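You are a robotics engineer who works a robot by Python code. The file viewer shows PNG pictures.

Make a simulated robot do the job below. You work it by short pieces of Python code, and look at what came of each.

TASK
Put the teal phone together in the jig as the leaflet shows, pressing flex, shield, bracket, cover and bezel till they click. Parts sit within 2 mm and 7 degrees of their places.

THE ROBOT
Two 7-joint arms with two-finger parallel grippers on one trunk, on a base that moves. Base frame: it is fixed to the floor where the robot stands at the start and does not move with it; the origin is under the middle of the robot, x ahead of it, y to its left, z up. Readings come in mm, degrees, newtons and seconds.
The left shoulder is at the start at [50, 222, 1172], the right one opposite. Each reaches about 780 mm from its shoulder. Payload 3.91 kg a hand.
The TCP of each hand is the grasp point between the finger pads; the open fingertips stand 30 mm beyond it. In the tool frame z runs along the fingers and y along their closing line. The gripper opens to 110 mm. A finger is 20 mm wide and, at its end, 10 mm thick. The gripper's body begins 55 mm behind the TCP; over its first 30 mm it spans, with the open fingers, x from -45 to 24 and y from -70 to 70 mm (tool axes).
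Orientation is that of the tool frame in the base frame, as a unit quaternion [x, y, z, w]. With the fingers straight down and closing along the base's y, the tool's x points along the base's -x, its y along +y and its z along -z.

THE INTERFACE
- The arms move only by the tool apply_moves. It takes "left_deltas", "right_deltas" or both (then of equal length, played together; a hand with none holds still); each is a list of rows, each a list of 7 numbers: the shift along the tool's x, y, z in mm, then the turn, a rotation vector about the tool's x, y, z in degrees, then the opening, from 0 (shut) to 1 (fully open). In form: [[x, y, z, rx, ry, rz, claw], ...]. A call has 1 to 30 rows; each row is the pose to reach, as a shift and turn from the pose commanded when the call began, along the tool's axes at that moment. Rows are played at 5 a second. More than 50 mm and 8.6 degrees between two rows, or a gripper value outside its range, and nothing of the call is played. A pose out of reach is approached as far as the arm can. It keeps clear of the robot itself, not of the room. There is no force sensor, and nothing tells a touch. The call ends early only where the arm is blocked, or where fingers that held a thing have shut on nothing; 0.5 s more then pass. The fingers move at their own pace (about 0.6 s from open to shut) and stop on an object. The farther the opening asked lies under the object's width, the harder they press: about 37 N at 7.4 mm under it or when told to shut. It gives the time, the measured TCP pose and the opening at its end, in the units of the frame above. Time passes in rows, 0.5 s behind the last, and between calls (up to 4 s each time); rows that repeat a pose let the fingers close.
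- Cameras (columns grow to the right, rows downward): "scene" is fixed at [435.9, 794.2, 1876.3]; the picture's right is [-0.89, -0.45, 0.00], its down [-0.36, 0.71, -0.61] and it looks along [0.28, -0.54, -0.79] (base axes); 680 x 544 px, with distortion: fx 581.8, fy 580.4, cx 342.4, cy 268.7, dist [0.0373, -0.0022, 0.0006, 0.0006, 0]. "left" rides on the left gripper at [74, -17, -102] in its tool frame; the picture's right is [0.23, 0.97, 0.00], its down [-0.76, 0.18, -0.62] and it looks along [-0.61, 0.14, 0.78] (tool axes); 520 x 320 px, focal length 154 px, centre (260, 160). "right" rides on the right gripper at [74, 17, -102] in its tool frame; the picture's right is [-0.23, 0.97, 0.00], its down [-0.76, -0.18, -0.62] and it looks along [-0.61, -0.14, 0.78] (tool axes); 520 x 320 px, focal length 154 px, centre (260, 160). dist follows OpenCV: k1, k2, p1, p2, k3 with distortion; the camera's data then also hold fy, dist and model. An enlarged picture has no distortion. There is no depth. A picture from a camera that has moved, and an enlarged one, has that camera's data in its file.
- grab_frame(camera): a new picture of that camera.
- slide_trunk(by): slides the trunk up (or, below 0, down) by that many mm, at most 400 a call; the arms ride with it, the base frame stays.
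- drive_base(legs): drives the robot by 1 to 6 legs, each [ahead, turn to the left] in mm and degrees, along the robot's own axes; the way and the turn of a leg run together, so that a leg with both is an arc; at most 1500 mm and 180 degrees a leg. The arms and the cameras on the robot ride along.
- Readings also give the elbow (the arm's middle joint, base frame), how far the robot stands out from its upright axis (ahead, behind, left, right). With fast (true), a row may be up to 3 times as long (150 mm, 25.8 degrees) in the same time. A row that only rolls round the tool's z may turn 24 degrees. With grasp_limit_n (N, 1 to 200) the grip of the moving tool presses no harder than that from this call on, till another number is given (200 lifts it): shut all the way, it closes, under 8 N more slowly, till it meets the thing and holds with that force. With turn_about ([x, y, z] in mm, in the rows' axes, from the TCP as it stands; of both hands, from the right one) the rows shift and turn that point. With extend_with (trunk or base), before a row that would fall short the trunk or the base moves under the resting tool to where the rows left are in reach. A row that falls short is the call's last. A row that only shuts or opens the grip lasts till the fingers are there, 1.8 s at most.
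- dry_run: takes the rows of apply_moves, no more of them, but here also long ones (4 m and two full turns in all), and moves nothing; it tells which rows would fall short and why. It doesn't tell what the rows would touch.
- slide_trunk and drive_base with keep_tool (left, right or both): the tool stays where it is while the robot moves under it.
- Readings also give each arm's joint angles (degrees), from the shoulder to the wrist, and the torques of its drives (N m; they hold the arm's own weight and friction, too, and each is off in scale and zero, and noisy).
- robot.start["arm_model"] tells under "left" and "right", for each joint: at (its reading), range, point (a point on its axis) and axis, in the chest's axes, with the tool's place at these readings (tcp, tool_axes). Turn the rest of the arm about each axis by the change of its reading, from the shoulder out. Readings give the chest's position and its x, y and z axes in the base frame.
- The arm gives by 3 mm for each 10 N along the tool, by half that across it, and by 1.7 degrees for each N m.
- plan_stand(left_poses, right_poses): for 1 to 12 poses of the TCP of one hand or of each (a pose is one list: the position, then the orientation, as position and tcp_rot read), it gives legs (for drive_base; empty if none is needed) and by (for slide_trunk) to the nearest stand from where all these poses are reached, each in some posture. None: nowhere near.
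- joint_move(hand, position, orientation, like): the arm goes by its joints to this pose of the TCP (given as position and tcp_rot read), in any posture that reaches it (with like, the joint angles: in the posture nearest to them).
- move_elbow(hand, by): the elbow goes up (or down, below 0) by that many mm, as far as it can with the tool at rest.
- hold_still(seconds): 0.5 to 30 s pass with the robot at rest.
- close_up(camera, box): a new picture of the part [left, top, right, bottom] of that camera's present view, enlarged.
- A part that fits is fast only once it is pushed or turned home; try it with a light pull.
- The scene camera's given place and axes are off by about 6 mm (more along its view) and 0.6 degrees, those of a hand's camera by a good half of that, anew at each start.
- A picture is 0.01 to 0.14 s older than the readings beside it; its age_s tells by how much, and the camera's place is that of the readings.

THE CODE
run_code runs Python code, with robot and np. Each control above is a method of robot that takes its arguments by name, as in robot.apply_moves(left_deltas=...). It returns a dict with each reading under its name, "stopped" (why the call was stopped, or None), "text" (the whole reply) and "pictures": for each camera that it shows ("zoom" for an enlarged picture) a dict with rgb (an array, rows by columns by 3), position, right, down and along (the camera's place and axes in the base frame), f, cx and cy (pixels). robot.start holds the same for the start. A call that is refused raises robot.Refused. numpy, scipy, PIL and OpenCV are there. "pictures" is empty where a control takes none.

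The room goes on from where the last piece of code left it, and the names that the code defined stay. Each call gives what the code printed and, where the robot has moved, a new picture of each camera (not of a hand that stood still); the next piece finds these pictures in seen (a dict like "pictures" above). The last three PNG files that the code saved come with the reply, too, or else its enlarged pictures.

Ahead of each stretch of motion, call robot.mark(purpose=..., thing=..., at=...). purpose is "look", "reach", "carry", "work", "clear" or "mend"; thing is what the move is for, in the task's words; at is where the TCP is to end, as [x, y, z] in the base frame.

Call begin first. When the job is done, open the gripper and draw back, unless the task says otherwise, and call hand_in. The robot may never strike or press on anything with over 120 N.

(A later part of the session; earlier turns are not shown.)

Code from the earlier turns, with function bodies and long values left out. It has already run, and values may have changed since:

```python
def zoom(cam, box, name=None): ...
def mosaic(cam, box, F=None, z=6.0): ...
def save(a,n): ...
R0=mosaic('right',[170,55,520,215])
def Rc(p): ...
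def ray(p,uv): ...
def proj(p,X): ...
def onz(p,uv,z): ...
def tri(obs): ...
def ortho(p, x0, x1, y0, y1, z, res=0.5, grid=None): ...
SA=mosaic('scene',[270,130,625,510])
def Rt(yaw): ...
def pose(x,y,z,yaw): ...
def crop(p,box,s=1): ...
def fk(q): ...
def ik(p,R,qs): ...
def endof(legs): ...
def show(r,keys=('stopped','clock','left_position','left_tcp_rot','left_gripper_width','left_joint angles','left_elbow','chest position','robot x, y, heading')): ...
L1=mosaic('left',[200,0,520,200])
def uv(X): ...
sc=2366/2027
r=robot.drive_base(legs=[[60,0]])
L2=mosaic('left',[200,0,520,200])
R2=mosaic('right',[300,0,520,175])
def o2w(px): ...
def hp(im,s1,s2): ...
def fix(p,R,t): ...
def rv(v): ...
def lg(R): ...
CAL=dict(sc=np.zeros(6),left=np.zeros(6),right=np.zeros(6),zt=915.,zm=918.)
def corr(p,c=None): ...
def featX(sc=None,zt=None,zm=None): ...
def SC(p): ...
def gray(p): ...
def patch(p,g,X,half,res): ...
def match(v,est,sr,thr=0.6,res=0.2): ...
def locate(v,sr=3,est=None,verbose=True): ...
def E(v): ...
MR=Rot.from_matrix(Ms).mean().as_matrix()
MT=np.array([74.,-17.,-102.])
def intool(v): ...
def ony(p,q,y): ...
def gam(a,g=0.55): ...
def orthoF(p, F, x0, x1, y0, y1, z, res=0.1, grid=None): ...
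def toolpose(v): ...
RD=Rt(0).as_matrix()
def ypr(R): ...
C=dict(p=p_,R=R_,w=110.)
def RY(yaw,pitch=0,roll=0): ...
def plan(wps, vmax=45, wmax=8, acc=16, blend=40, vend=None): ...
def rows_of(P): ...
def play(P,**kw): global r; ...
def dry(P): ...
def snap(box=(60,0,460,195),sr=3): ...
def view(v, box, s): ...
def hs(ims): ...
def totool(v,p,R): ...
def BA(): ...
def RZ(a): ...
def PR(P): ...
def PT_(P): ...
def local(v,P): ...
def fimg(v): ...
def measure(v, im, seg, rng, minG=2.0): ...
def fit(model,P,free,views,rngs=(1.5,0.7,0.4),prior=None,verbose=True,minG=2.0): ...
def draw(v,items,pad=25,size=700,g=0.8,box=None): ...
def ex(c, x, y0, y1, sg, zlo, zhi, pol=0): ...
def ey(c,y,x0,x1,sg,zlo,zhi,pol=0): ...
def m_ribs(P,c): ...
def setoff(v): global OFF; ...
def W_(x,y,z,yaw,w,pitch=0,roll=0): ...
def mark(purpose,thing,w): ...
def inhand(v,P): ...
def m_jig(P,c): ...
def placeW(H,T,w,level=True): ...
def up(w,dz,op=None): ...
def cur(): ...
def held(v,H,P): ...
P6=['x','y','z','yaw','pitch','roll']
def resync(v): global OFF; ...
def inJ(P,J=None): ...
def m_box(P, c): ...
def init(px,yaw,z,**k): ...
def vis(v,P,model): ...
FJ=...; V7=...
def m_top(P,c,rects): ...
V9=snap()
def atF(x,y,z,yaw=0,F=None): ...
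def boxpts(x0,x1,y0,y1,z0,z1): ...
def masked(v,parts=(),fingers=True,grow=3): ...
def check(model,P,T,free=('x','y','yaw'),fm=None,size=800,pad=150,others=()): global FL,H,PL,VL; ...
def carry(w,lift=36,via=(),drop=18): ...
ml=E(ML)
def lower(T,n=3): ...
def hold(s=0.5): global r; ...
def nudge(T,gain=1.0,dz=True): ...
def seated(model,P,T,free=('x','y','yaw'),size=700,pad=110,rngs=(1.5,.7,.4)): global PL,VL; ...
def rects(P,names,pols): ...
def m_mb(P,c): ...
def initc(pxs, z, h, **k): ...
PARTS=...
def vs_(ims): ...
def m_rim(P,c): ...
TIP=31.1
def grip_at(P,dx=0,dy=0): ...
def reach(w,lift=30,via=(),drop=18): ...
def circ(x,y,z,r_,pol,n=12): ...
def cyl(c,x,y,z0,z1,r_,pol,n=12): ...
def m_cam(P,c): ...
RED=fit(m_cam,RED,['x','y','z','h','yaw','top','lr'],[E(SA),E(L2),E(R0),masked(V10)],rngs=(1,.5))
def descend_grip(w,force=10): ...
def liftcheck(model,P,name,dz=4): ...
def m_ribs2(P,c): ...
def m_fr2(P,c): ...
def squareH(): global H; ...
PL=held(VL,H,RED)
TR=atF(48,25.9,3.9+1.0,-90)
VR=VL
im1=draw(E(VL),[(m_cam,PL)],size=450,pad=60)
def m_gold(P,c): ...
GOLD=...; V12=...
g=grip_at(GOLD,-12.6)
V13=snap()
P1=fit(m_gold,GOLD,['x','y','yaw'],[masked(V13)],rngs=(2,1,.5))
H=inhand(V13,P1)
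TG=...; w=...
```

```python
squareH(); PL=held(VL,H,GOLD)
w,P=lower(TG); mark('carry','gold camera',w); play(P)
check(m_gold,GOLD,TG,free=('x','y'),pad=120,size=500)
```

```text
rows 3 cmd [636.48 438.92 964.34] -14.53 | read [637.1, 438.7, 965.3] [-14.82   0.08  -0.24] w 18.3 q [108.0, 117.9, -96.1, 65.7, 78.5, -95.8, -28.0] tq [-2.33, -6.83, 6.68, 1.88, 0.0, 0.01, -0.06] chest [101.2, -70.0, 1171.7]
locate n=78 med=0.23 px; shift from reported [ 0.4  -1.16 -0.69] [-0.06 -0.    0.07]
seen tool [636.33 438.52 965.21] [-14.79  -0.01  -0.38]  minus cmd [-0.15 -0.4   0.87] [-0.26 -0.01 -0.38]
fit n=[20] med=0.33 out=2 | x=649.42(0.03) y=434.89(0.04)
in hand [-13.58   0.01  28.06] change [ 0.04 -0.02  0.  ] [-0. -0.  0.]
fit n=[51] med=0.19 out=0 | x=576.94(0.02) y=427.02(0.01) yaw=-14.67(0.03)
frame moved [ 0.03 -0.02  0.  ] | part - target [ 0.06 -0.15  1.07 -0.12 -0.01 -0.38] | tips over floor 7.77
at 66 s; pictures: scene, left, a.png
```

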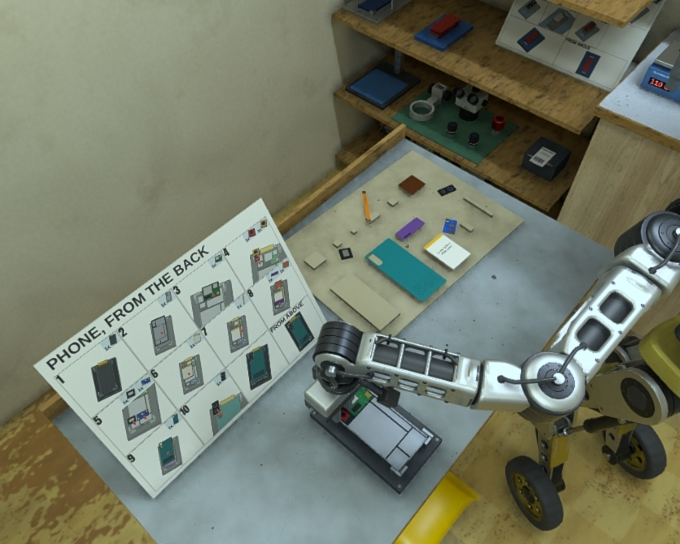

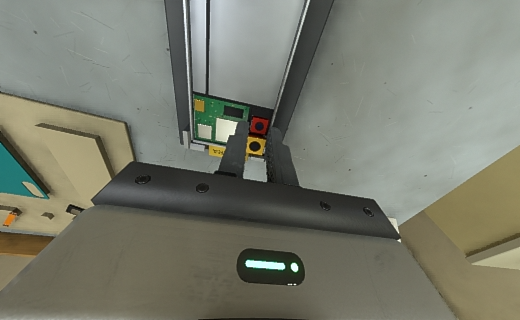

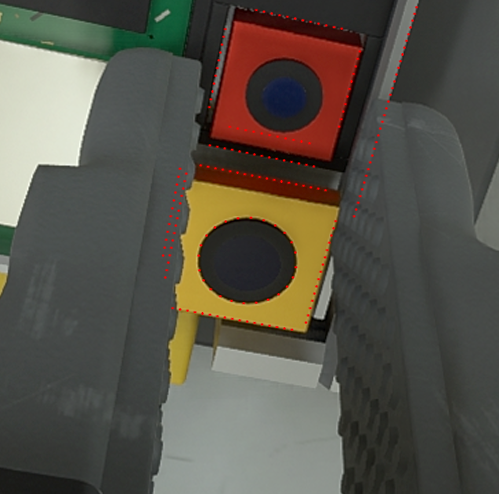

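```python
w=up(cur(),0,24); mark('clear','gold camera',w); play([w])
seated(m_gold,GOLD,atF(68,26,4.2),size=500); VG=VL; im1=draw(E(VL),[(m_gold,PL)],size=450,pad=60)
S=PARTS['spk']; SPK=dict(S,yaw=S['yaw']-90,a=12.9,b=13.4,h=3.5,z=909.6,gx=0,gy=0,ga=6.5,gb=9,gz=0.1)
def m_grille(P,c):
    S=[]
    for s in (1,-1): S+=[([P['gx']+s*P['ga'],P['gy']-P['gb']+3,P['gz']],[P['gx']+s*P['ga'],P['gy']+P['gb']-3,P['gz']],[s,0,0],-1),([P['gx']-P['ga']+3,P['gy']+s*P['gb'],P['gz']],[P['gx']+P['ga']-3,P['gy']+s*P['gb'],P['gz']],[0,s,0],-1)]
    return S
def m_spk(P,c): return m_box(P,c)+m_grille(P,c)
SPK=fit(m_spk,SPK,['x','y','z','h','yaw','gx','gy','ga','gb','gz'],[E(v) for v in (SA,L1,L2,V7,V9)])
R_a=initc([(768,175),(777,150),(803,158),(795,183)],914.1,8,inner=True); R_a['yaw']=-18.45
R_a=fit(m_box,R_a,['x','y','a','b'],[E(v) for v in (SA,L2,V9)],rngs=(2,1,.5))
R_b=initc([(1077,606),(1094,556),(1118,564),(1101,614)],914.1,8,inner=True); R_b['yaw']=-18.45
R_b=fit(m_box,R_b,['x','y','a','b'],[E(v) for v in (SA,L2,R0)],rngs=(2,1,.5))
SUB=dict(PARTS['sub']); SUB['yaw']-=180
def corners(P,Q): return np.array([PR(Q).T@(PT_(P)+PR(P)@[s*P['a'],t*P['b'],0]-PT_(Q)) for s,t in ((1,1),(1,-1),(-1,-1),(-1,1))])[:,:2]
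print('rest in speaker axes',corners(R_a,SPK).tolist()); print('rest in sub axes',corners(R_b,SUB).tolist()); print('batt in sub axes',corners(PARTS['batt'],SUB).tolist())
print('post ends',onz(local(ml,FJ),(1958*sc,1427*sc),8.6))
save(hs([im1,draw(E(V9),[(m_spk,SPK),(m_box,R_a)],size=550),draw(E(SA),[(m_box,SUB),(m_box,R_b)],size=600)]),'a.png')
```

```text
rows 1 cmd [636.48 438.92 964.34] -14.53 | read [637.0, 438.8, 965.3] [-14.25   0.2   -0.26] w 24.3 q [108.0, 117.9, -96.1, 65.7, 78.5, -95.7, -27.5] tq [-2.22, -7.26, 6.77, 2.02, 0.01, -0.03, -0.01] chest [101.2, -70.1, 1171.7]
locate n=80 med=0.28 px; shift from reported [-0.33 -0.81 -0.85] [ 0.   -0.11  0.01]
seen tool [636.24 438.65 965.16] [-14.29  -0.01  -0.37]  minus cmd [-0.24 -0.26  0.81] [ 0.24 -0.01 -0.37]
fit n=[25] med=0.18 out=6 | x=648.88(0.03) y=435.15(0.03) yaw=-9.06(0.57)
part - place [-0.43  0.07  0.    5.61  0.    0.  ]
fit n=[12, 10, 10, 38, 39] med=0.06 out=0 | x=795.43(0.02) y=107.09(0.03) z=909.65(0.06) h=2.89(0.06) yaw=-138.29(0.06) gx=-0.00(0.02) gy=0.07(0.07) ga=6.12(0.02) gb=8.61(0.02) gz=0.64(0.16)
fit n=[6, 6, 18] med=0.40 out=3 | x=822.87(0.03) y=92.62(0.03) a=7.37(0.04) b=7.31(0.03)
fit n=[12, 9, 6] med=0.35 out=0 | x=591.88(0.08) y=-78.32(0.07) a=14.76(0.09) b=6.41(0.07)
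rest in speaker axes [[-20.859979443763063, 31.822502460995803], [-8.179848492062783, 39.09628247725949], [-0.8420950390465055, 26.304628829843963], [-13.522225990746787, 19.030848813580274]]
rest in sub axes [[19.87485626079187, 7.180541656116103], [26.296876588112816, 18.277499731686046], [51.85228679549281, 3.4880986447228186], [45.430266468171865, -7.608859430847126]]
batt in sub axes [[-44.59135131587973, -84.09031379494587], [-15.763718775229624, -34.27210921436926], [54.18178362706226, -74.74653534233501], [25.354151086412152, -124.56473992291161]]
post ends [-88.29  24.62   8.6 ]
at 66 s; pictures: scene, left, a.png
```

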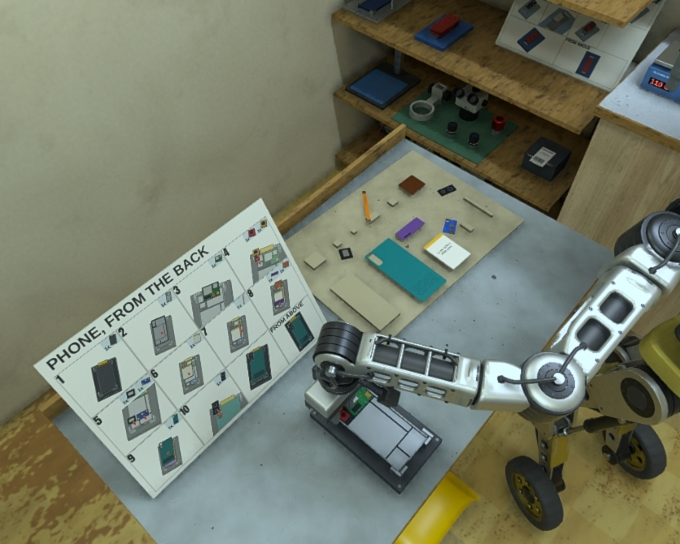

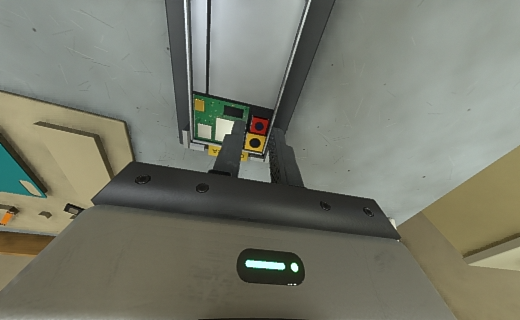

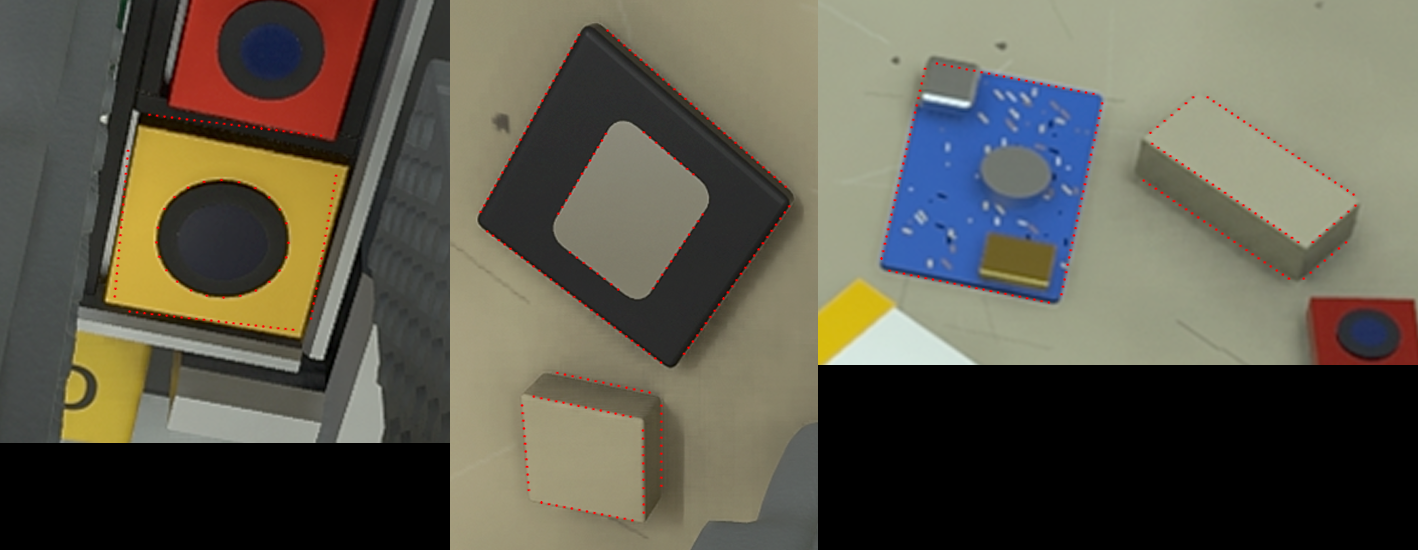

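```python
TIP=30.6
SUB.update(a=12.9,b=20.4,z=907.0,h=0.9)
OFF=np.array([.7,-1,0,0,0,0,0]); g=grip_at(SUB,9.2); w=W_(g[0],g[1],950,SUB['yaw'],49)
P=plan([up(cur(),30),up(w,18),w],blend=22,acc=14,vend=7); dry(P)
mark('reach','sub-board',w); play(P)
V14=snap(); S3=mosaic('scene',[300,360,450,500])
def m_goldtop(P,c): return m_box(dict(P,h=0,pol=[-1,-1,.5]),c)+cyl(c,0,0,0,P['top'],P['lr'],[1,1,0])
T=atF(68,26,4.2); GJ=fit(m_goldtop,dict(GOLD,**T),P6,[masked(VG),E(S3)],rngs=(1,.5)); print('gold',inJ(GJ,T))
SUB=fit(m_box,SUB,['x','y','z','yaw','a','b','h'],[E(SA),E(L2),E(R2),masked(V14)],rngs=(1,.5),prior=dict(h=.5))
save(hs([draw(E(V14),[(m_box,SUB)],size=800,pad=150),draw(E(S3),[(m_goldtop,GJ)],size=500,pad=50)]),'a.png')
```

```text
every row is in reach
rows 25 cmd [616.23 -66.73 950.  ] -168.39 | read [615.0, -66.8, 949.3] [-168.52    0.15   -0.33] w 48.2 q [98.6, 69.9, -106.5, 110.7, 89.7, -81.4, -89.1] tq [7.57, -2.78, 7.74, 0.79, -0.03, -0.02, -0.05] chest [100.9, -69.9, 1171.3]
locate n=47 med=0.41 px; shift from reported [ 0.99 -2.45  0.81] [0.15 0.04 0.04]
seen tool [616.99 -68.37 948.93] [-168.62   -0.03   -0.43]  minus cmd [ 0.77 -1.64 -1.07] [-0.23 -0.03 -0.43]
fit n=[25, 20] med=0.29 out=2 | x=649.02(0.06) y=435.16(0.04) z=931.21(0.11) yaw=-14.24(0.68) pitch=-3.14(0.41) roll=-0.48(1.07)
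gold [-0.3   0.12 -0.43  0.43 -3.14 -0.48]
fit n=[11, 8, 15, 33] med=0.22 out=1 | x=625.79(0.02) y=-65.82(0.02) z=906.85(0.10) yaw=-168.29(0.09) a=13.33(0.05) b=20.70(0.03) h=0.17(0.17)
at 72 s; pictures: scene, left, a.png
```

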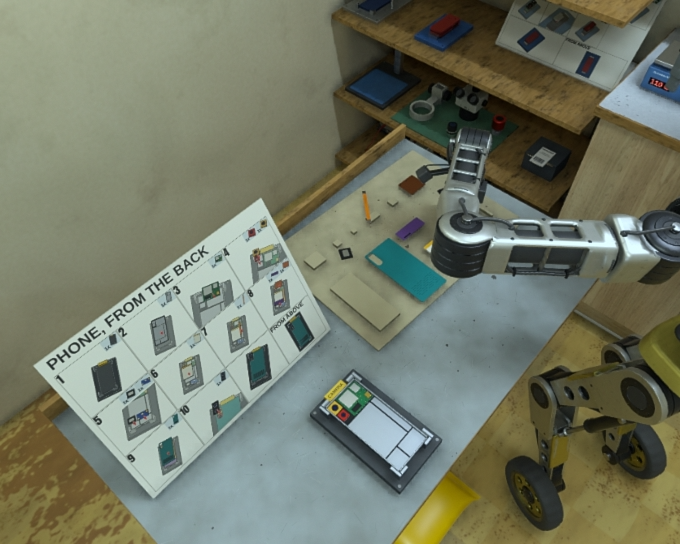

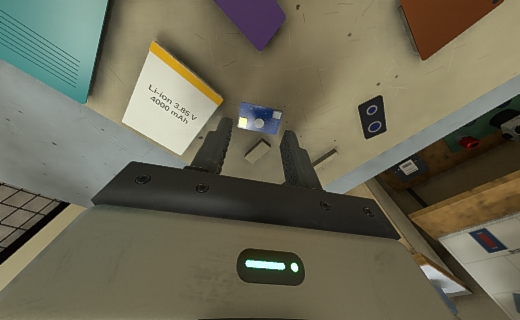

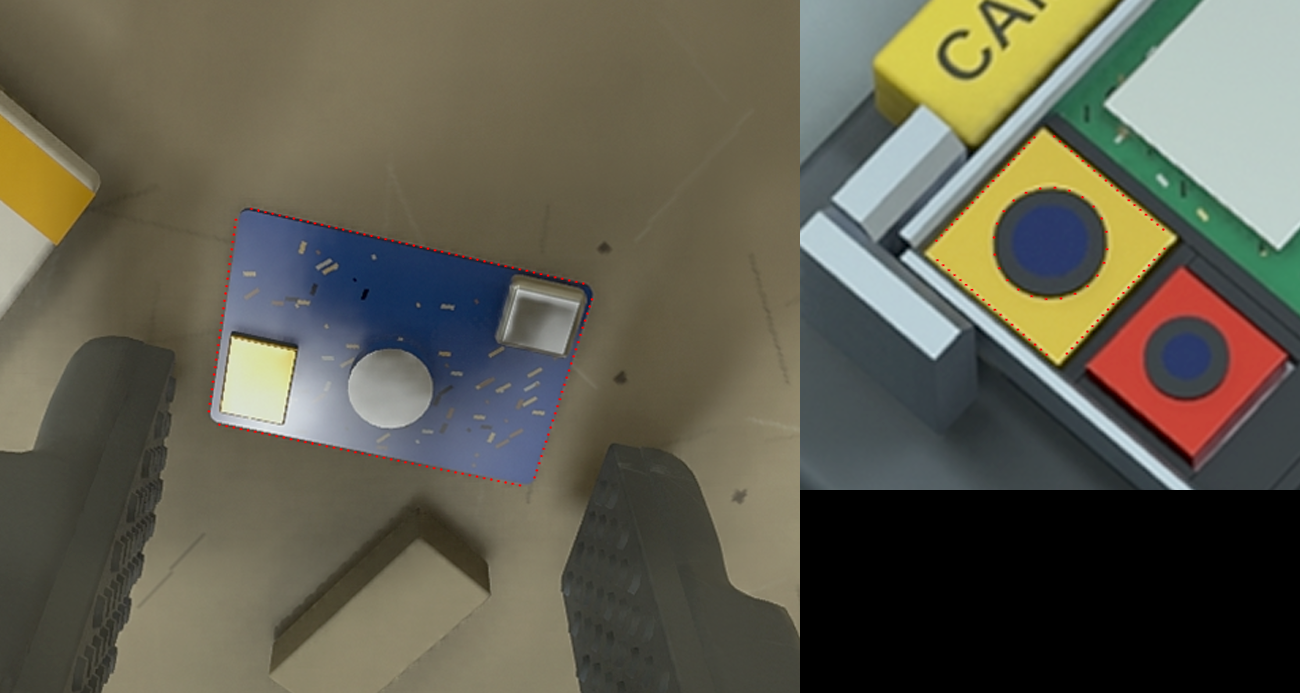

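```python
def unpx(v,model,P,size,pad,q,z):
    lv=local(E(v),P); A=np.concatenate([proj(lv,[s[0],s[1]]) for s in model(P,lv['position']) if s is not None]); H_,W_w=v['rgb'].shape[:2]
    lo=np.maximum(A.min(0)-pad,0); hi=np.minimum(A.max(0)+pad,[W_w,H_]); s=size/max(hi-lo)
    return onz(lv,np.array(q)/s+lo,z)
a=unpx(V14,m_box,SUB,800,150,(232,337),1.4); b=unpx(V14,m_box,SUB,800,150,(285,424),1.4); m=unpx(V14,m_box,SUB,800,150,(390,388),2.2)
SUB.update(gx=(a[0]+b[0])/2,gy=(a[1]+b[1])/2,ga=5,gb=4,gz=1.4,mx=m[0],my=m[1],mz=2.2,mr=5,z=906.9,h=0.8)
def m_sub(P,c): return rects(P,['g'],[[-1,-.5,.3]])+circ(P['mx'],P['my'],P['mz'],P['mr'],0)
def m_sub2(P,c): return m_sub(P,c)+m_box(P,c)
SUB=fit(m_sub2,SUB,['x','y','yaw','a','b','gx','gy','gz','ga','gb','mx','my','mz','mr'],[E(SA),E(L2),E(R2),masked(V14)],rngs=(1,.5))
setoff(V14)
g=grip_at(SUB,9.0); w=W_(g[0],g[1],906.1+TIP-1.5,SUB['yaw'],49)
mark('reach','sub-board',w); play(list(plan([w],acc=6,vend=2.5)))
V15=snap(); p,R=toolpose(V15); print(PR(SUB).T@(p-PT_(SUB)))
save(draw(E(V15),[(m_sub2,SUB)],size=700,pad=110),'a.png')
```

```text
fit n=[26, 24, 31, 51] med=0.24 out=0 | x=625.73(0.03) y=-65.83(0.03) yaw=-168.31(0.09) a=13.21(0.03) b=20.67(0.02) gx=5.76(0.09) gy=-15.42(0.05) gz=1.51(0.17) ga=4.96(0.07) gb=3.79(0.04) mx=2.80(0.04) my=0.12(0.04) mz=2.77(0.06) mr=5.11(0.02)
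rows 4 cmd [616.15 -66.01 936.27] -168.08 | read [615.9, -65.7, 937.7] [-168.07    0.33    0.15] w 48.2 q [97.0, 70.2, -107.0, 110.7, 88.3, -79.3, -88.7] tq [5.67, -2.25, 5.79, 0.74, -0.11, 0.14, -0.06] chest [100.5, -69.9, 1171.4]
locate n=38 med=0.33 px; shift from reported [ 2.08 -2.41 -0.33] [0.05 0.08 0.01]
seen tool [617.35 -67.08 937.38] [-168.15    0.16    0.06]  minus cmd [ 1.19 -1.07  1.11] [-0.08  0.13 -0.37]
[ 8.47 -0.47 30.48]
at 73 s; pictures: scene, left, a.png
```

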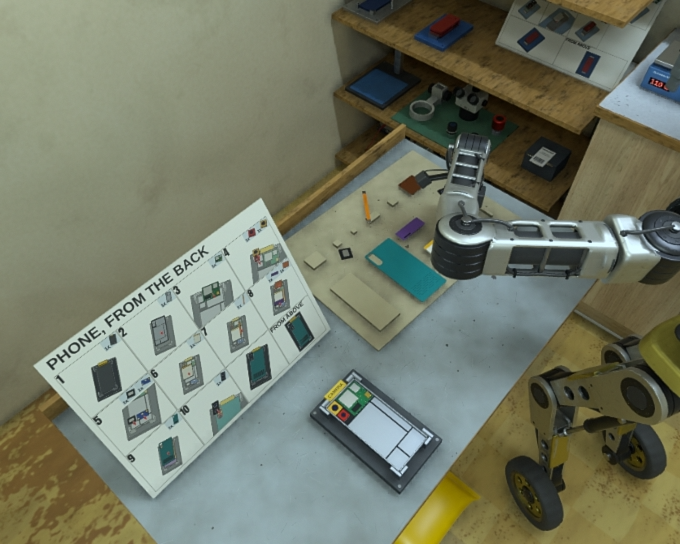

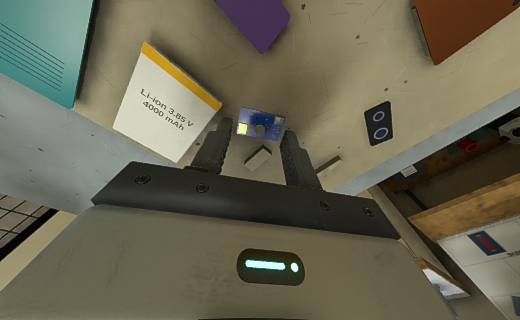

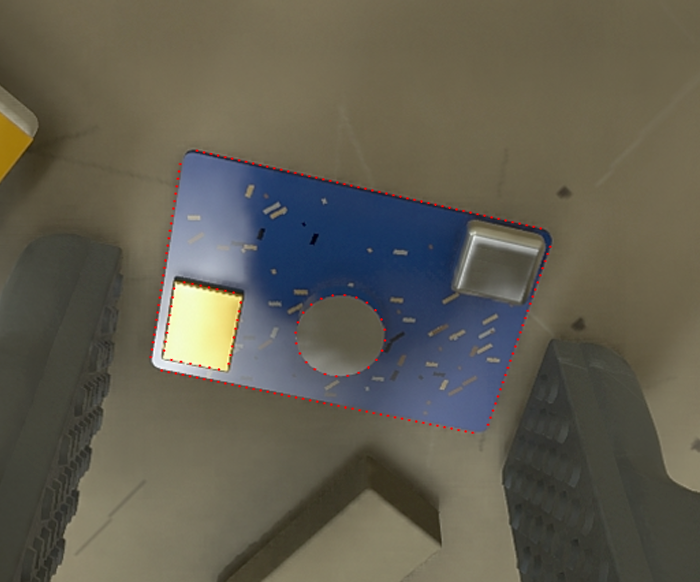

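```python
TIP=31.2
w=up(cur(),0,0); play([w,w,w],grasp_limit_n=10)
V16=snap(); P1=fit(m_sub2,SUB,['x','y','yaw'],[masked(V16)],rngs=(2,1,.5)); H=inhand(V16,P1); print(H[0],lg(H[1]@RD))
fit(m_sub2,P1,P6,[masked(V16)],rngs=(1,.5))
save(draw(E(V16),[(m_sub2,P1)],size=700,pad=90),'a.png')
```

```text
rows 3 cmd [616.15 -66.01 936.27] -168.08 | read [616.1, -65.7, 937.6] [-168.07    0.11    0.01] w 40.4 q [96.9, 70.1, -106.9, 110.5, 88.5, -79.4, -88.8] tq [6.2, -2.35, 5.71, 0.94, -0.07, 0.15, -0.03] chest [100.5, -69.9, 1171.3]
locate n=1 med=0.00 px; shift from reported [ 7.55 -1.73 -0.74] [-0.51  0.94  0.23]
seen tool [620.24 -68.58 937.89] [-167.81   -1.11    0.17]  minus cmd [ 4.09 -2.57  1.62] [ 0.27 -1.13 -0.26]
fit n=[43] med=0.35 out=6 | x=627.66(0.02) y=-66.94(0.02) yaw=-167.95(0.12)
[ 8.2  -0.14 30.84] [0.18 1.11 0.15]
fit n=[43] med=0.20 out=0 | x=627.76(0.11) y=-66.88(0.04) z=907.22(0.24) yaw=-168.53(0.27) pitch=-1.00(0.31) roll=-1.71(0.63)
at 74 s; pictures: scene, left, a.png
```

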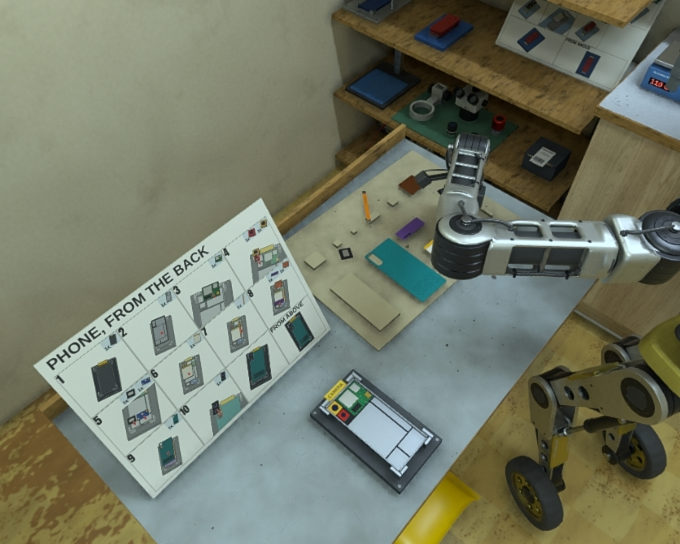

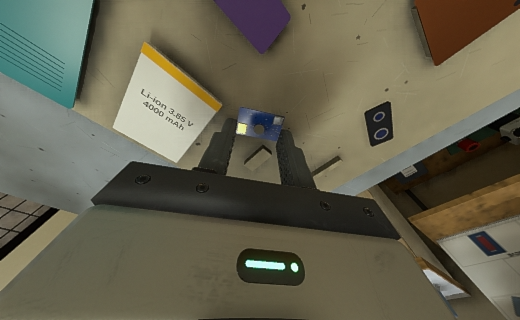

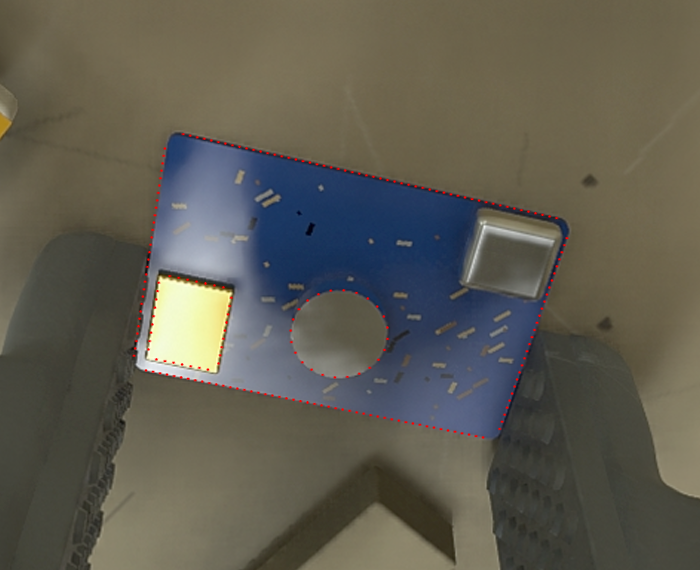

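```python
def relocate(v):
    c=CAL['left']; Rm=MR@rv(c[3:]); tm=MT+MR@c[:3]; best=None
    Rr=Rc(corr(v))@Rm.T
    for p,sr in ((v['C']['p']+OFF[:3],3.5),(np.array(v['r']['left_position']),5)):
        try:
            u=dict(v); locate(u,sr=sr,est=fix(v,Rr@Rm,p+Rr@tm),verbose=False); locate(u,sr=1.5,est=E(u),verbose=False)
            if best is None or len(u['m'])>len(best['m']): best=u
            if len(u['m'])>=25: break
        except Exception as e: print('locate failed',e)
    v.update(best)
def snap(box=(60,0,460,195)):
    v=mosaic('left',box); v['r']=r; v['C']=dict(C)
    relocate(v); p,R=toolpose(v)
    print('n',len(v['m']),'seen tool',p,ypr(R),' minus cmd',p-C['p'],(ypr(R)-ypr(C['R'])+180)%360-180)
    return v
setoff(V15); relocate(V16); print(len(V16['m']),toolpose(V16)[0],ypr(toolpose(V16)[1]))
P1=fit(m_sub2,SUB,['x','y','yaw'],[masked(V16)],rngs=(2,1,.5)); H=inhand(V16,P1); print(H[0],lg(H[1]@RD))
ok=liftcheck(m_sub2,SUB,'sub-board',dz=4.5)
```

```text
39 [617.49 -67.04 937.28] [-168.11   -0.03   -0.07]
fit n=[43] med=0.25 out=1 | x=625.61(0.02) y=-65.11(0.02) yaw=-168.03(0.09)
[ 8.35 -0.18 30.37] [-0.07  0.03 -0.09]
rows 3 cmd [616.15 -66.01 940.77] -168.08 | read [616.0, -66.1, 941.3] [-168.07    0.1     0.13] w 40.4 q [97.2, 70.3, -106.6, 110.9, 88.7, -79.8, -88.6] tq [7.98, -1.37, 7.65, 1.15, 0.02, -0.05, -0.04] chest [100.8, -70.0, 1171.2]
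n 42 seen tool [616.44 -67.23 939.97] [-168.12   -0.02    0.09]  minus cmd [ 0.28 -1.22 -0.8 ] [-0.04 -0.05 -0.34]
fit n=[43] med=0.25 out=1 | x=624.59(0.02) y=-65.38(0.02) yaw=-167.99(0.09)
slip [ 0.02 -0.   -0.  ]
at 75 s; pictures: scene, a.png
```

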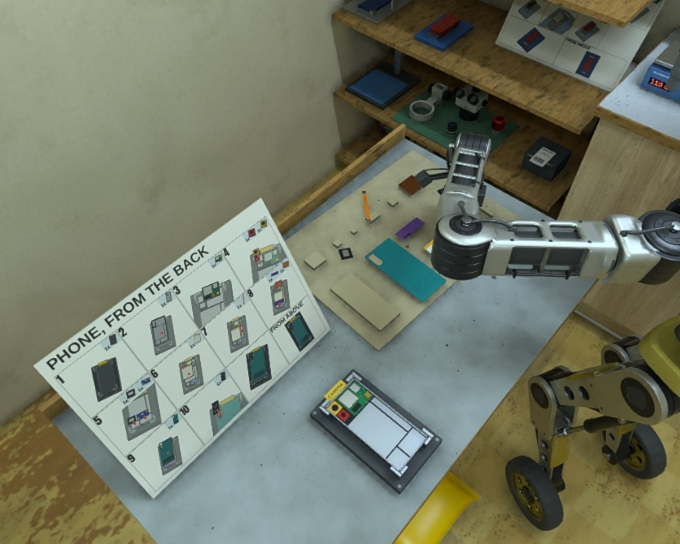

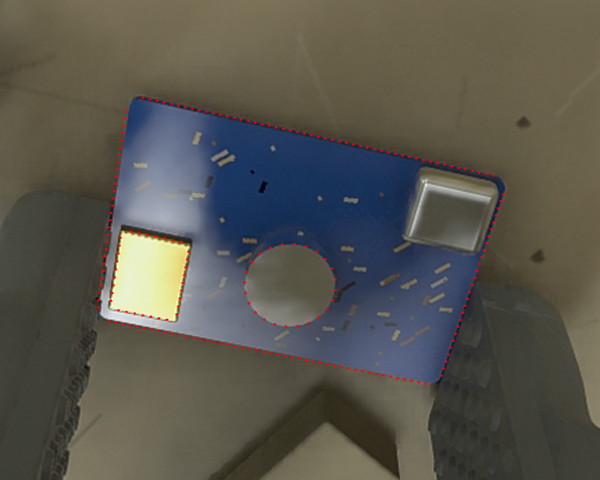

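```python
squareH()
TS=dict(atF(-66.5-.2,-15-.3,5.5+TIP-H[0][2]),near=-14)
OFF=np.array([-.3,0,0,0,0,0,0.])
w=up(placeW(H,TS,0),7); mark('carry','sub-board',w)
play(plan([up(cur(),42),up(w,18),w],blend=18,acc=7,vend=7,vmax=38))
check(m_sub2,SUB,TS,pad=120,size=900)
```

```text
rows 26 cmd [516.94 427.19 971.14] -14.67 | read [517.6, 427.2, 971.2] [-14.48   0.24   0.08] w 40.4 q [98.8, 141.5, -90.8, 94.2, 83.3, -95.4, -23.0] tq [-5.41, -2.75, 7.53, 1.89, -0.07, 0.04, -0.07] chest [100.5, -69.7, 1171.5]
n 69 seen tool [517.21 426.42 970.47] [-14.51   0.16  -0.09]  minus cmd [ 0.27 -0.76 -0.67] [ 0.16  0.16 -0.09]
fit n=[43] med=0.24 out=4 | x=509.00(0.02) y=428.31(0.02) yaw=-14.54(0.09)
in hand [ 8.33 -0.18 30.37] change [-0.02 -0.   -0.  ] [-0.    0.    0.03]
fit n=[21] med=0.18 out=0 | x=576.91(0.03) y=427.01(0.03) yaw=-14.69(0.06)
frame moved [ 0.01 -0.04 -0.02] | part - target [ 0.68 -0.67  6.36  0.13  0.16 -0.09] | tips over floor 13.03
at 81 s; pictures: scene, left, a.png
```

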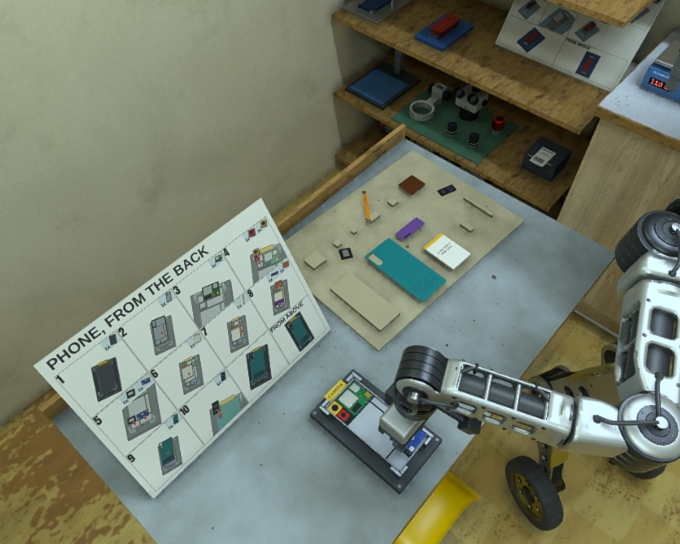

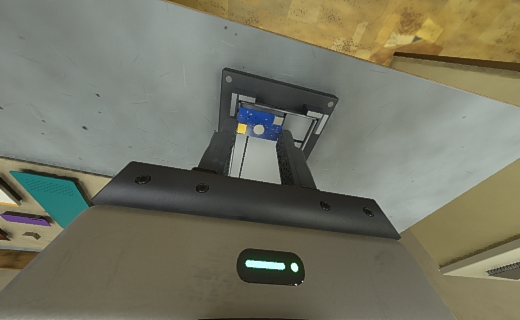

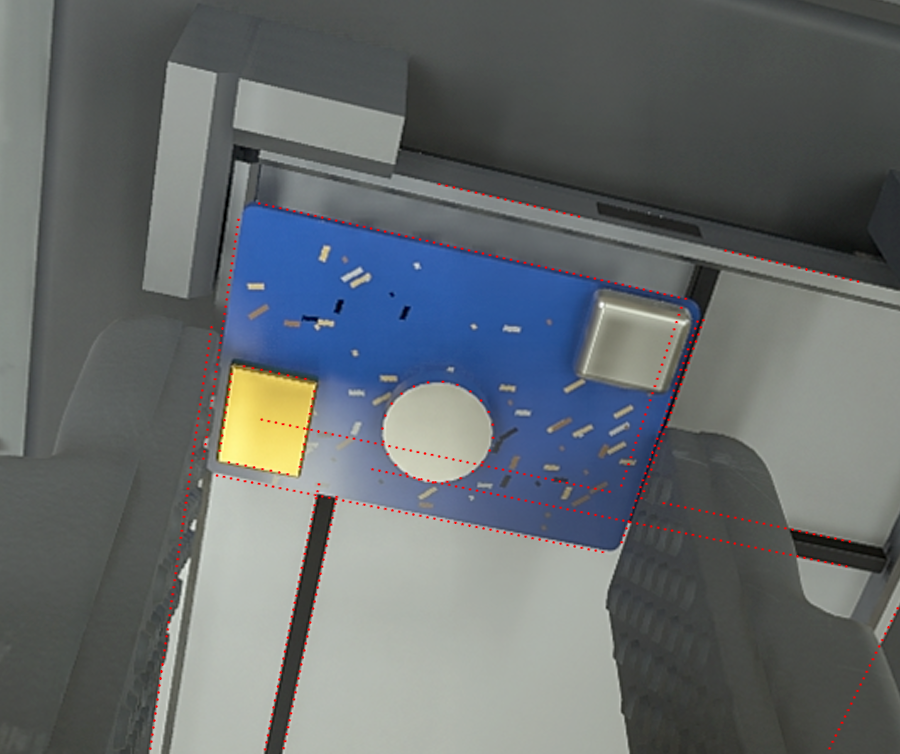

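```python
def settle(model,P,T,tol=0.22,n=3,free=('x','y'),ztol=1.3,**k):
    for i in range(n):
        e=inJ(PL,T); ang=abs(np.radians(e[3]))*max(P['a'],P['b'])
        if np.abs(e[:2]).max()<tol and ang<tol and e[2]<ztol: return True
        nudge(T,1.0,dz=e[2]>0.8 or e[2]<-0.3); check(model,P,T,free=free,**k)
    e=inJ(PL,T); return np.abs(e[:2]).max()<tol
squareH(); PL=held(VL,H,SUB)
w,P=lower(dict(atF(-66.4,-15.3,5.6+TIP-H[0][2]))); mark('carry','sub-board',w); play(P)
check(m_sub2,SUB,TS,free=('x','y'),pad=100,size=600)
print(settle(m_sub2,SUB,TS,n=2,pad=100,size=600))
```

```text
rows 3 cmd [516.74 427.93 964.88] -14.83 | read [517.2, 428.3, 965.5] [-14.59   0.14   0.21] w 40.4 q [99.1, 141.7, -91.7, 94.0, 83.0, -94.6, -23.4] tq [-5.29, -3.83, 7.31, 1.49, -0.07, 0.01, -0.01] chest [100.5, -69.7, 1171.5]
n 63 seen tool [516.75 427.63 965.18] [-14.62   0.04  -0.03]  minus cmd [ 0.01 -0.31  0.29] [ 0.21  0.04 -0.03]
fit n=[43] med=0.30 out=5 | x=508.63(0.02) y=429.53(0.02)
in hand [ 8.31 -0.2  30.37] change [-0.02 -0.02 -0.  ] [0. 0. 0.]
fit n=[20] med=0.20 out=0 | x=576.88(0.03) y=427.01(0.04) yaw=-14.67(0.07)
frame moved [-0.03 -0.04  0.  ] | part - target [ 0.01  0.41  1.05  0.05  0.04 -0.03] | tips over floor 7.74
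rows 2 cmd [516.62 427.54 963.84] -14.83 | read [517.6, 426.4, 963.9] [-14.59   0.14   0.21] w 40.4 q [99.2, 141.6, -91.9, 94.1, 82.9, -94.5, -23.2] tq [-5.6, -4.13, 7.72, 1.78, -0.01, -0.03, -0.03] chest [100.5, -69.8, 1171.5]
n 66 seen tool [517.23 426.72 963.82] [-14.59   0.09  -0.04]  minus cmd [ 0.61 -0.83 -0.02] [ 0.24  0.09 -0.04]
fit n=[43] med=0.21 out=4 | x=509.08(0.02) y=428.61(0.02)
in hand [ 8.32 -0.2  30.37] change [0.01 0.   0.  ] [-0.  0. -0.]
fit n=[22] med=0.20 out=0 | x=576.88(0.02) y=427.01(0.04) yaw=-14.67(0.05)
frame moved [-0.03 -0.04  0.01] | part - target [ 0.68 -0.36 -0.31  0.08  0.09 -0.04] | tips over floor 6.38
rows 2 cmd [516.06 428.06 964.15] -14.83 | read [518.3, 427.7, 964.1] [-14.7    0.37   0.18] w 40.4 q [99.2, 141.6, -91.9, 93.9, 82.9, -94.5, -23.4] tq [-6.11, -2.8, 7.84, 1.41, 0.01, 0.0, -0.05] chest [100.5, -69.7, 1171.5]
n 67 seen tool [517.03 427.37 963.85] [-14.66   0.08  -0.05]  minus cmd [ 0.97 -0.69 -0.3 ] [ 0.17  0.08 -0.05]
fit n=[43] med=0.25 out=2 | x=508.89(0.02) y=429.26(0.02)
in hand [ 8.3  -0.2  30.37] change [-0.02 -0.01 -0.  ] [ 0. -0. -0.]
fit n=[21] med=0.20 out=0 | x=576.89(0.02) y=427.02(0.04) yaw=-14.67(0.07)
frame moved [-0.01 -0.03  0.  ] | part - target [ 0.34  0.22 -0.28  0.01  0.08 -0.05] | tips over floor 6.41
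False
at 82 s; pictures: scene, left, a.png
```

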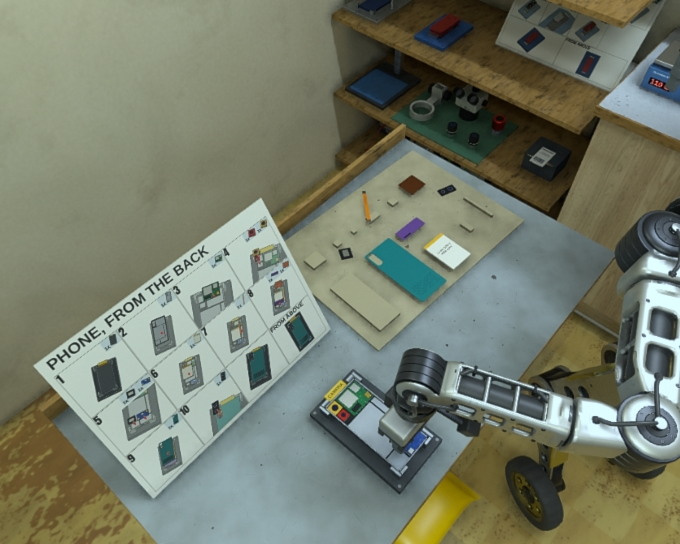

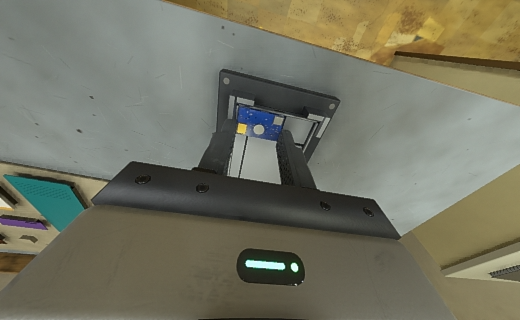

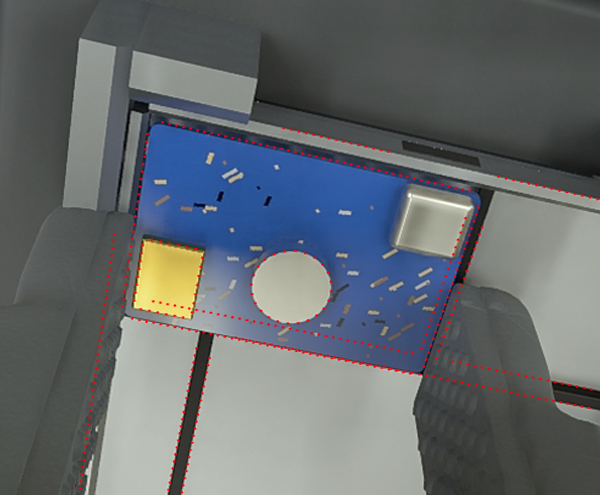

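```python
w=up(cur(),0,46.5); mark('clear','sub-board',w); play([w])
T=atF(-66.5,-15,0.8)
seated(m_sub,SUB,T,size=500); VS_=VL; S3=mosaic('scene',[350,400,450,490])
SJ=fit(m_sub,PL,P6,[masked(VL),E(S3)],rngs=(1,.5)); print(inJ(SJ,T))
save(hs([draw(E(VL),[(m_sub2,dict(SUB,**T))],size=700,pad=60),draw(E(S3),[(m_sub2,dict(SUB,**T))],size=600,pad=40)]),'a.png')
```

```text
rows 1 cmd [516.06 428.06 964.15] -14.83 | read [518.2, 427.9, 964.1] [-14.59   0.37   0.18] w 46.5 q [99.2, 141.6, -91.9, 93.9, 82.9, -94.4, -23.4] tq [-5.68, -3.65, 7.69, 1.66, 0.01, -0.03, -0.02] chest [100.5, -69.8, 1171.5]
n 65 seen tool [516.88 427.55 963.87] [-14.64   0.07  -0.04]  minus cmd [ 0.82 -0.52 -0.28] [ 0.19  0.07 -0.04]
fit n=[18] med=0.24 out=0 | x=508.56(0.03) y=429.41(0.04) yaw=-13.99(0.48)
part - place [-0.22 -0.02  0.    0.68  0.    0.  ]
fit n=[18, 8] med=0.12 out=0 | x=508.80(0.08) y=429.41(0.03) z=927.72(0.15) yaw=-14.81(0.35) pitch=0.34(0.72) roll=-0.72(0.67)
[ 0.01  0.04 -0.52 -0.14  0.34 -0.72]
at 83 s; pictures: scene, left, a.png
```

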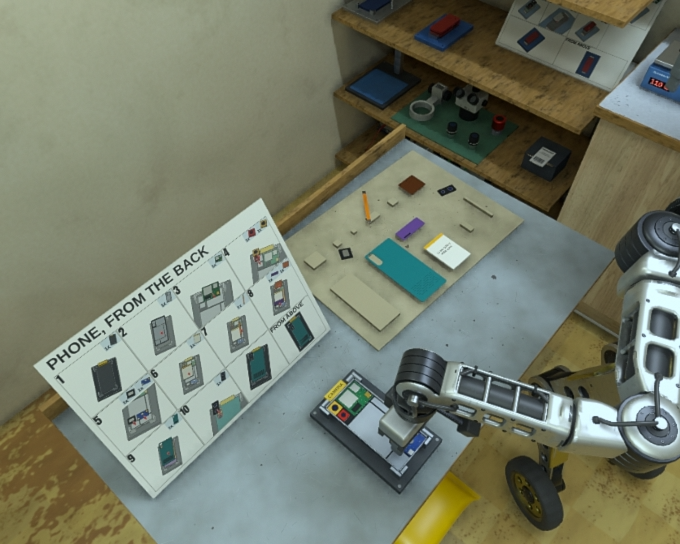

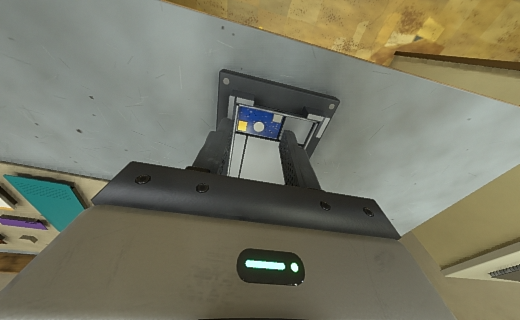

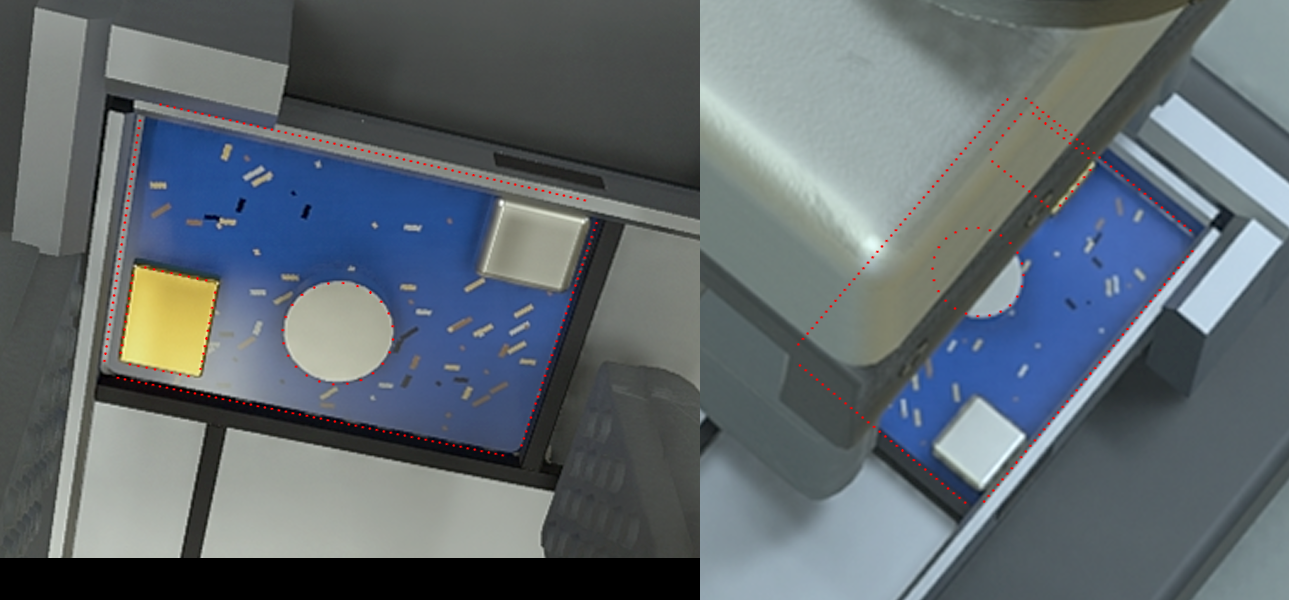

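```python
OFF=np.array([0,.5,0,0,0,0,0]); g=grip_at(SPK,0,-9); w=W_(g[0],g[1],951,SPK['yaw']+90,34)
mark('reach','speaker',w); c=up(cur(),30); c[0]+=1.5
play(plan([c,up(w,18),w],blend=22,acc=14,vend=7))
V17=snap(); S3=mosaic('scene',[300,360,450,500])
SJ=fit(m_sub,SJ,P6,[masked(VS_),E(S3)],rngs=(1,.5)); print('sub',inJ(SJ,atF(-66.5,-15,0.8)))
a=fit(m_fr2,FJ,['x','y','yaw'],[E(S3)],rngs=(.8,.4)); print(inJ(a,FJ)); FJ.update(x=a['x'],y=a['y'],yaw=a['yaw'])
SPK=fit(m_spk,SPK,['x','y','z','h','a','b','yaw','ga','gb','gz'],[E(SA),E(L2),E(V9),masked(V17)],rngs=(1,.5))
save(draw(E(V17),[(m_spk,SPK)],size=600,pad=150),'a.png')
```

```text
rows 15 cmd [789.44 113.31 951.  ] -48.29 | read [790.3, 113.6, 951.1] [-48.26   0.25   0.27] w 34.5 q [92.7, 75.9, -100.3, 66.0, 93.5, -83.4, -19.2] tq [7.32, -1.68, 6.86, 0.43, 0.01, 0.01, -0.05] chest [99.8, -69.0, 1173.5]
n 33 seen tool [790.02 113.4  951.17] [-48.27   0.18   0.08]  minus cmd [0.58 0.09 0.17] [0.02 0.18 0.08]
fit n=[18, 16] med=0.10 out=0 | x=508.71(0.06) y=429.41(0.03) z=927.88(0.11) yaw=-14.55(0.29) pitch=0.66(0.69) roll=-0.63(0.54)
sub [-0.08  0.02 -0.36  0.12  0.66 -0.63]
fit n=[86] med=0.16 out=3 | x=576.91(0.02) y=427.04(0.02) yaw=-14.68(0.03)
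[-0.   -0.01  0.   -0.01  0.    0.  ]
fit n=[12, 10, 39, 27] med=0.08 out=0 | x=795.44(0.02) y=107.07(0.03) z=909.51(0.10) h=2.60(0.19) a=12.90(0.02) b=13.47(0.04) yaw=-138.31(0.07) ga=6.13(0.02) gb=8.61(0.03) gz=0.75(0.09)
at 86 s; pictures: scene, left, a.png
```

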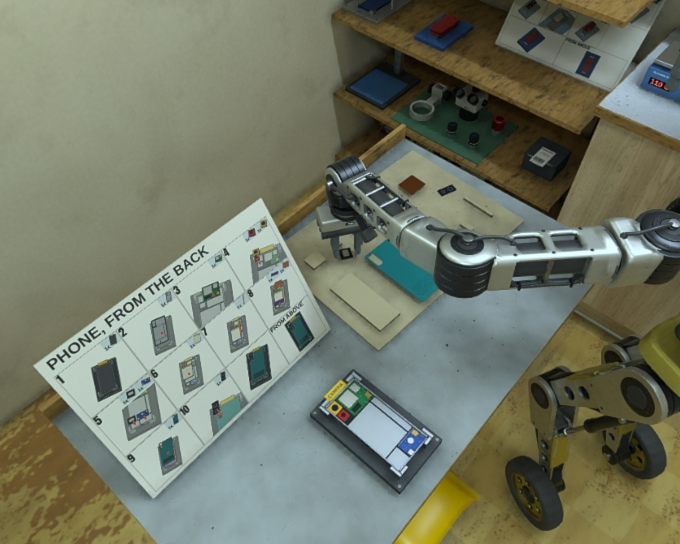

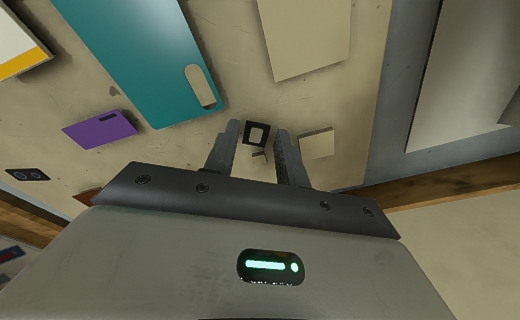

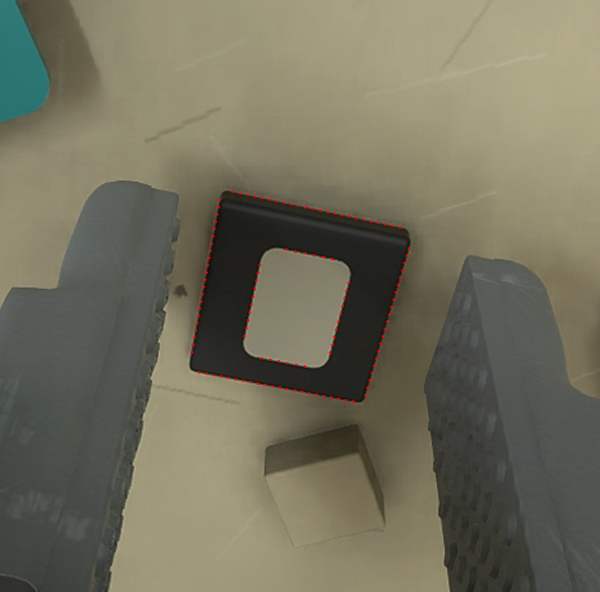

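```python
def carry(w,lift=40,via=(),drop=18):
    c=cur(); C0=dict(C); C['p']=C['p']+[0,0,1.5]
    P=plan([up(c,lift)]+list(via)+[up(w,drop),w],blend=18,acc=7,vend=7,vmax=38); C.update(C0)
    return play([up(c,1.5)]+list(P))
setoff(V17); SPK['top']=0.8
g=grip_at(SPK,0,-8.8); w=W_(g[0],g[1],906.1+1.0+TIP,SPK['yaw']+90,34)
mark('reach','speaker',w); descend_grip(w)
V18=snap(); P1=fit(m_grille,SPK,['x','y','yaw'],[masked(V18)],rngs=(2,1,.5)); H=inhand(V18,P1); print(H[0],lg(H[1]@RD))
save(draw(E(V18),[(m_spk,P1)],size=500,pad=90),'a.png')
if 24.5<r['left_gripper_width']<26.3 and abs(H[0][1])<.6:
    squareH()
    TK=dict(atF(-66.5-.25,22+.25,5.6+TIP-H[0][2]),near=75)
    OFF=np.array([.3,-.5,0,0,0,0,0.])
    w=up(placeW(H,TK,0),7); print(w); mark('carry','speaker',w); carry(w)
    check(m_grille,SPK,TK,free=('x','y'),pad=160,size=700)
```

```text
rows 8 cmd [789.01 113.55 938.13] -48.33 | read [789.7, 113.2, 938.1] [-48.16  -0.31   0.14] w 25.8 q [90.7, 76.1, -100.4, 66.3, 94.1, -80.9, -19.3] tq [7.43, -0.96, 6.78, 0.41, -0.01, -0.01, -0.03] chest [99.8, -69.0, 1173.5]
n 21 seen tool [788.92 113.64 937.49] [-48.26  -0.32  -0.09]  minus cmd [-0.09  0.09 -0.65] [ 0.07 -0.14 -0.01]
fit n=[6] med=0.11 out=0 | x=794.99(0.04) y=106.65(0.05) yaw=-138.17(0.70)
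[-9.1  -0.09 28.03] [ 0.19  0.32 89.91]
[515.29 457.2  971.24  75.32   0.     0.     0.  ]
rows 23 cmd [515.29 457.2  971.24] 75.32 | read [514.3, 457.4, 972.7] [75.46 -0.16  0.02] w 25.8 q [100.7, 140.6, -89.7, 87.3, 81.2, -96.6, 60.7] tq [-5.99, -3.64, 7.62, 1.78, 0.01, 0.0, -0.06] chest [101.9, -69.3, 1170.3]
n 28 seen tool [514.63 456.1  971.36] [75.43 -0.28 -0.16]  minus cmd [-0.66 -1.09  0.11] [ 0.11 -0.28 -0.16]
fit n=[6] med=0.14 out=0 | x=517.11(0.04) y=465.00(0.05)
in hand [-9.1  -0.09 28.03] change [ 0.01 -0.   -0.  ] [-0.  0. -0.]
fit n=[92] med=0.15 out=7 | x=576.79(0.01) y=427.04(0.01) yaw=-14.65(0.01)
frame moved [-0.12 -0.02  0.03] | part - target [-0.71 -0.69  7.16  0.11 -0.16  0.28] | tips over floor 13.91
at 94 s; pictures: scene, left, a.png
```

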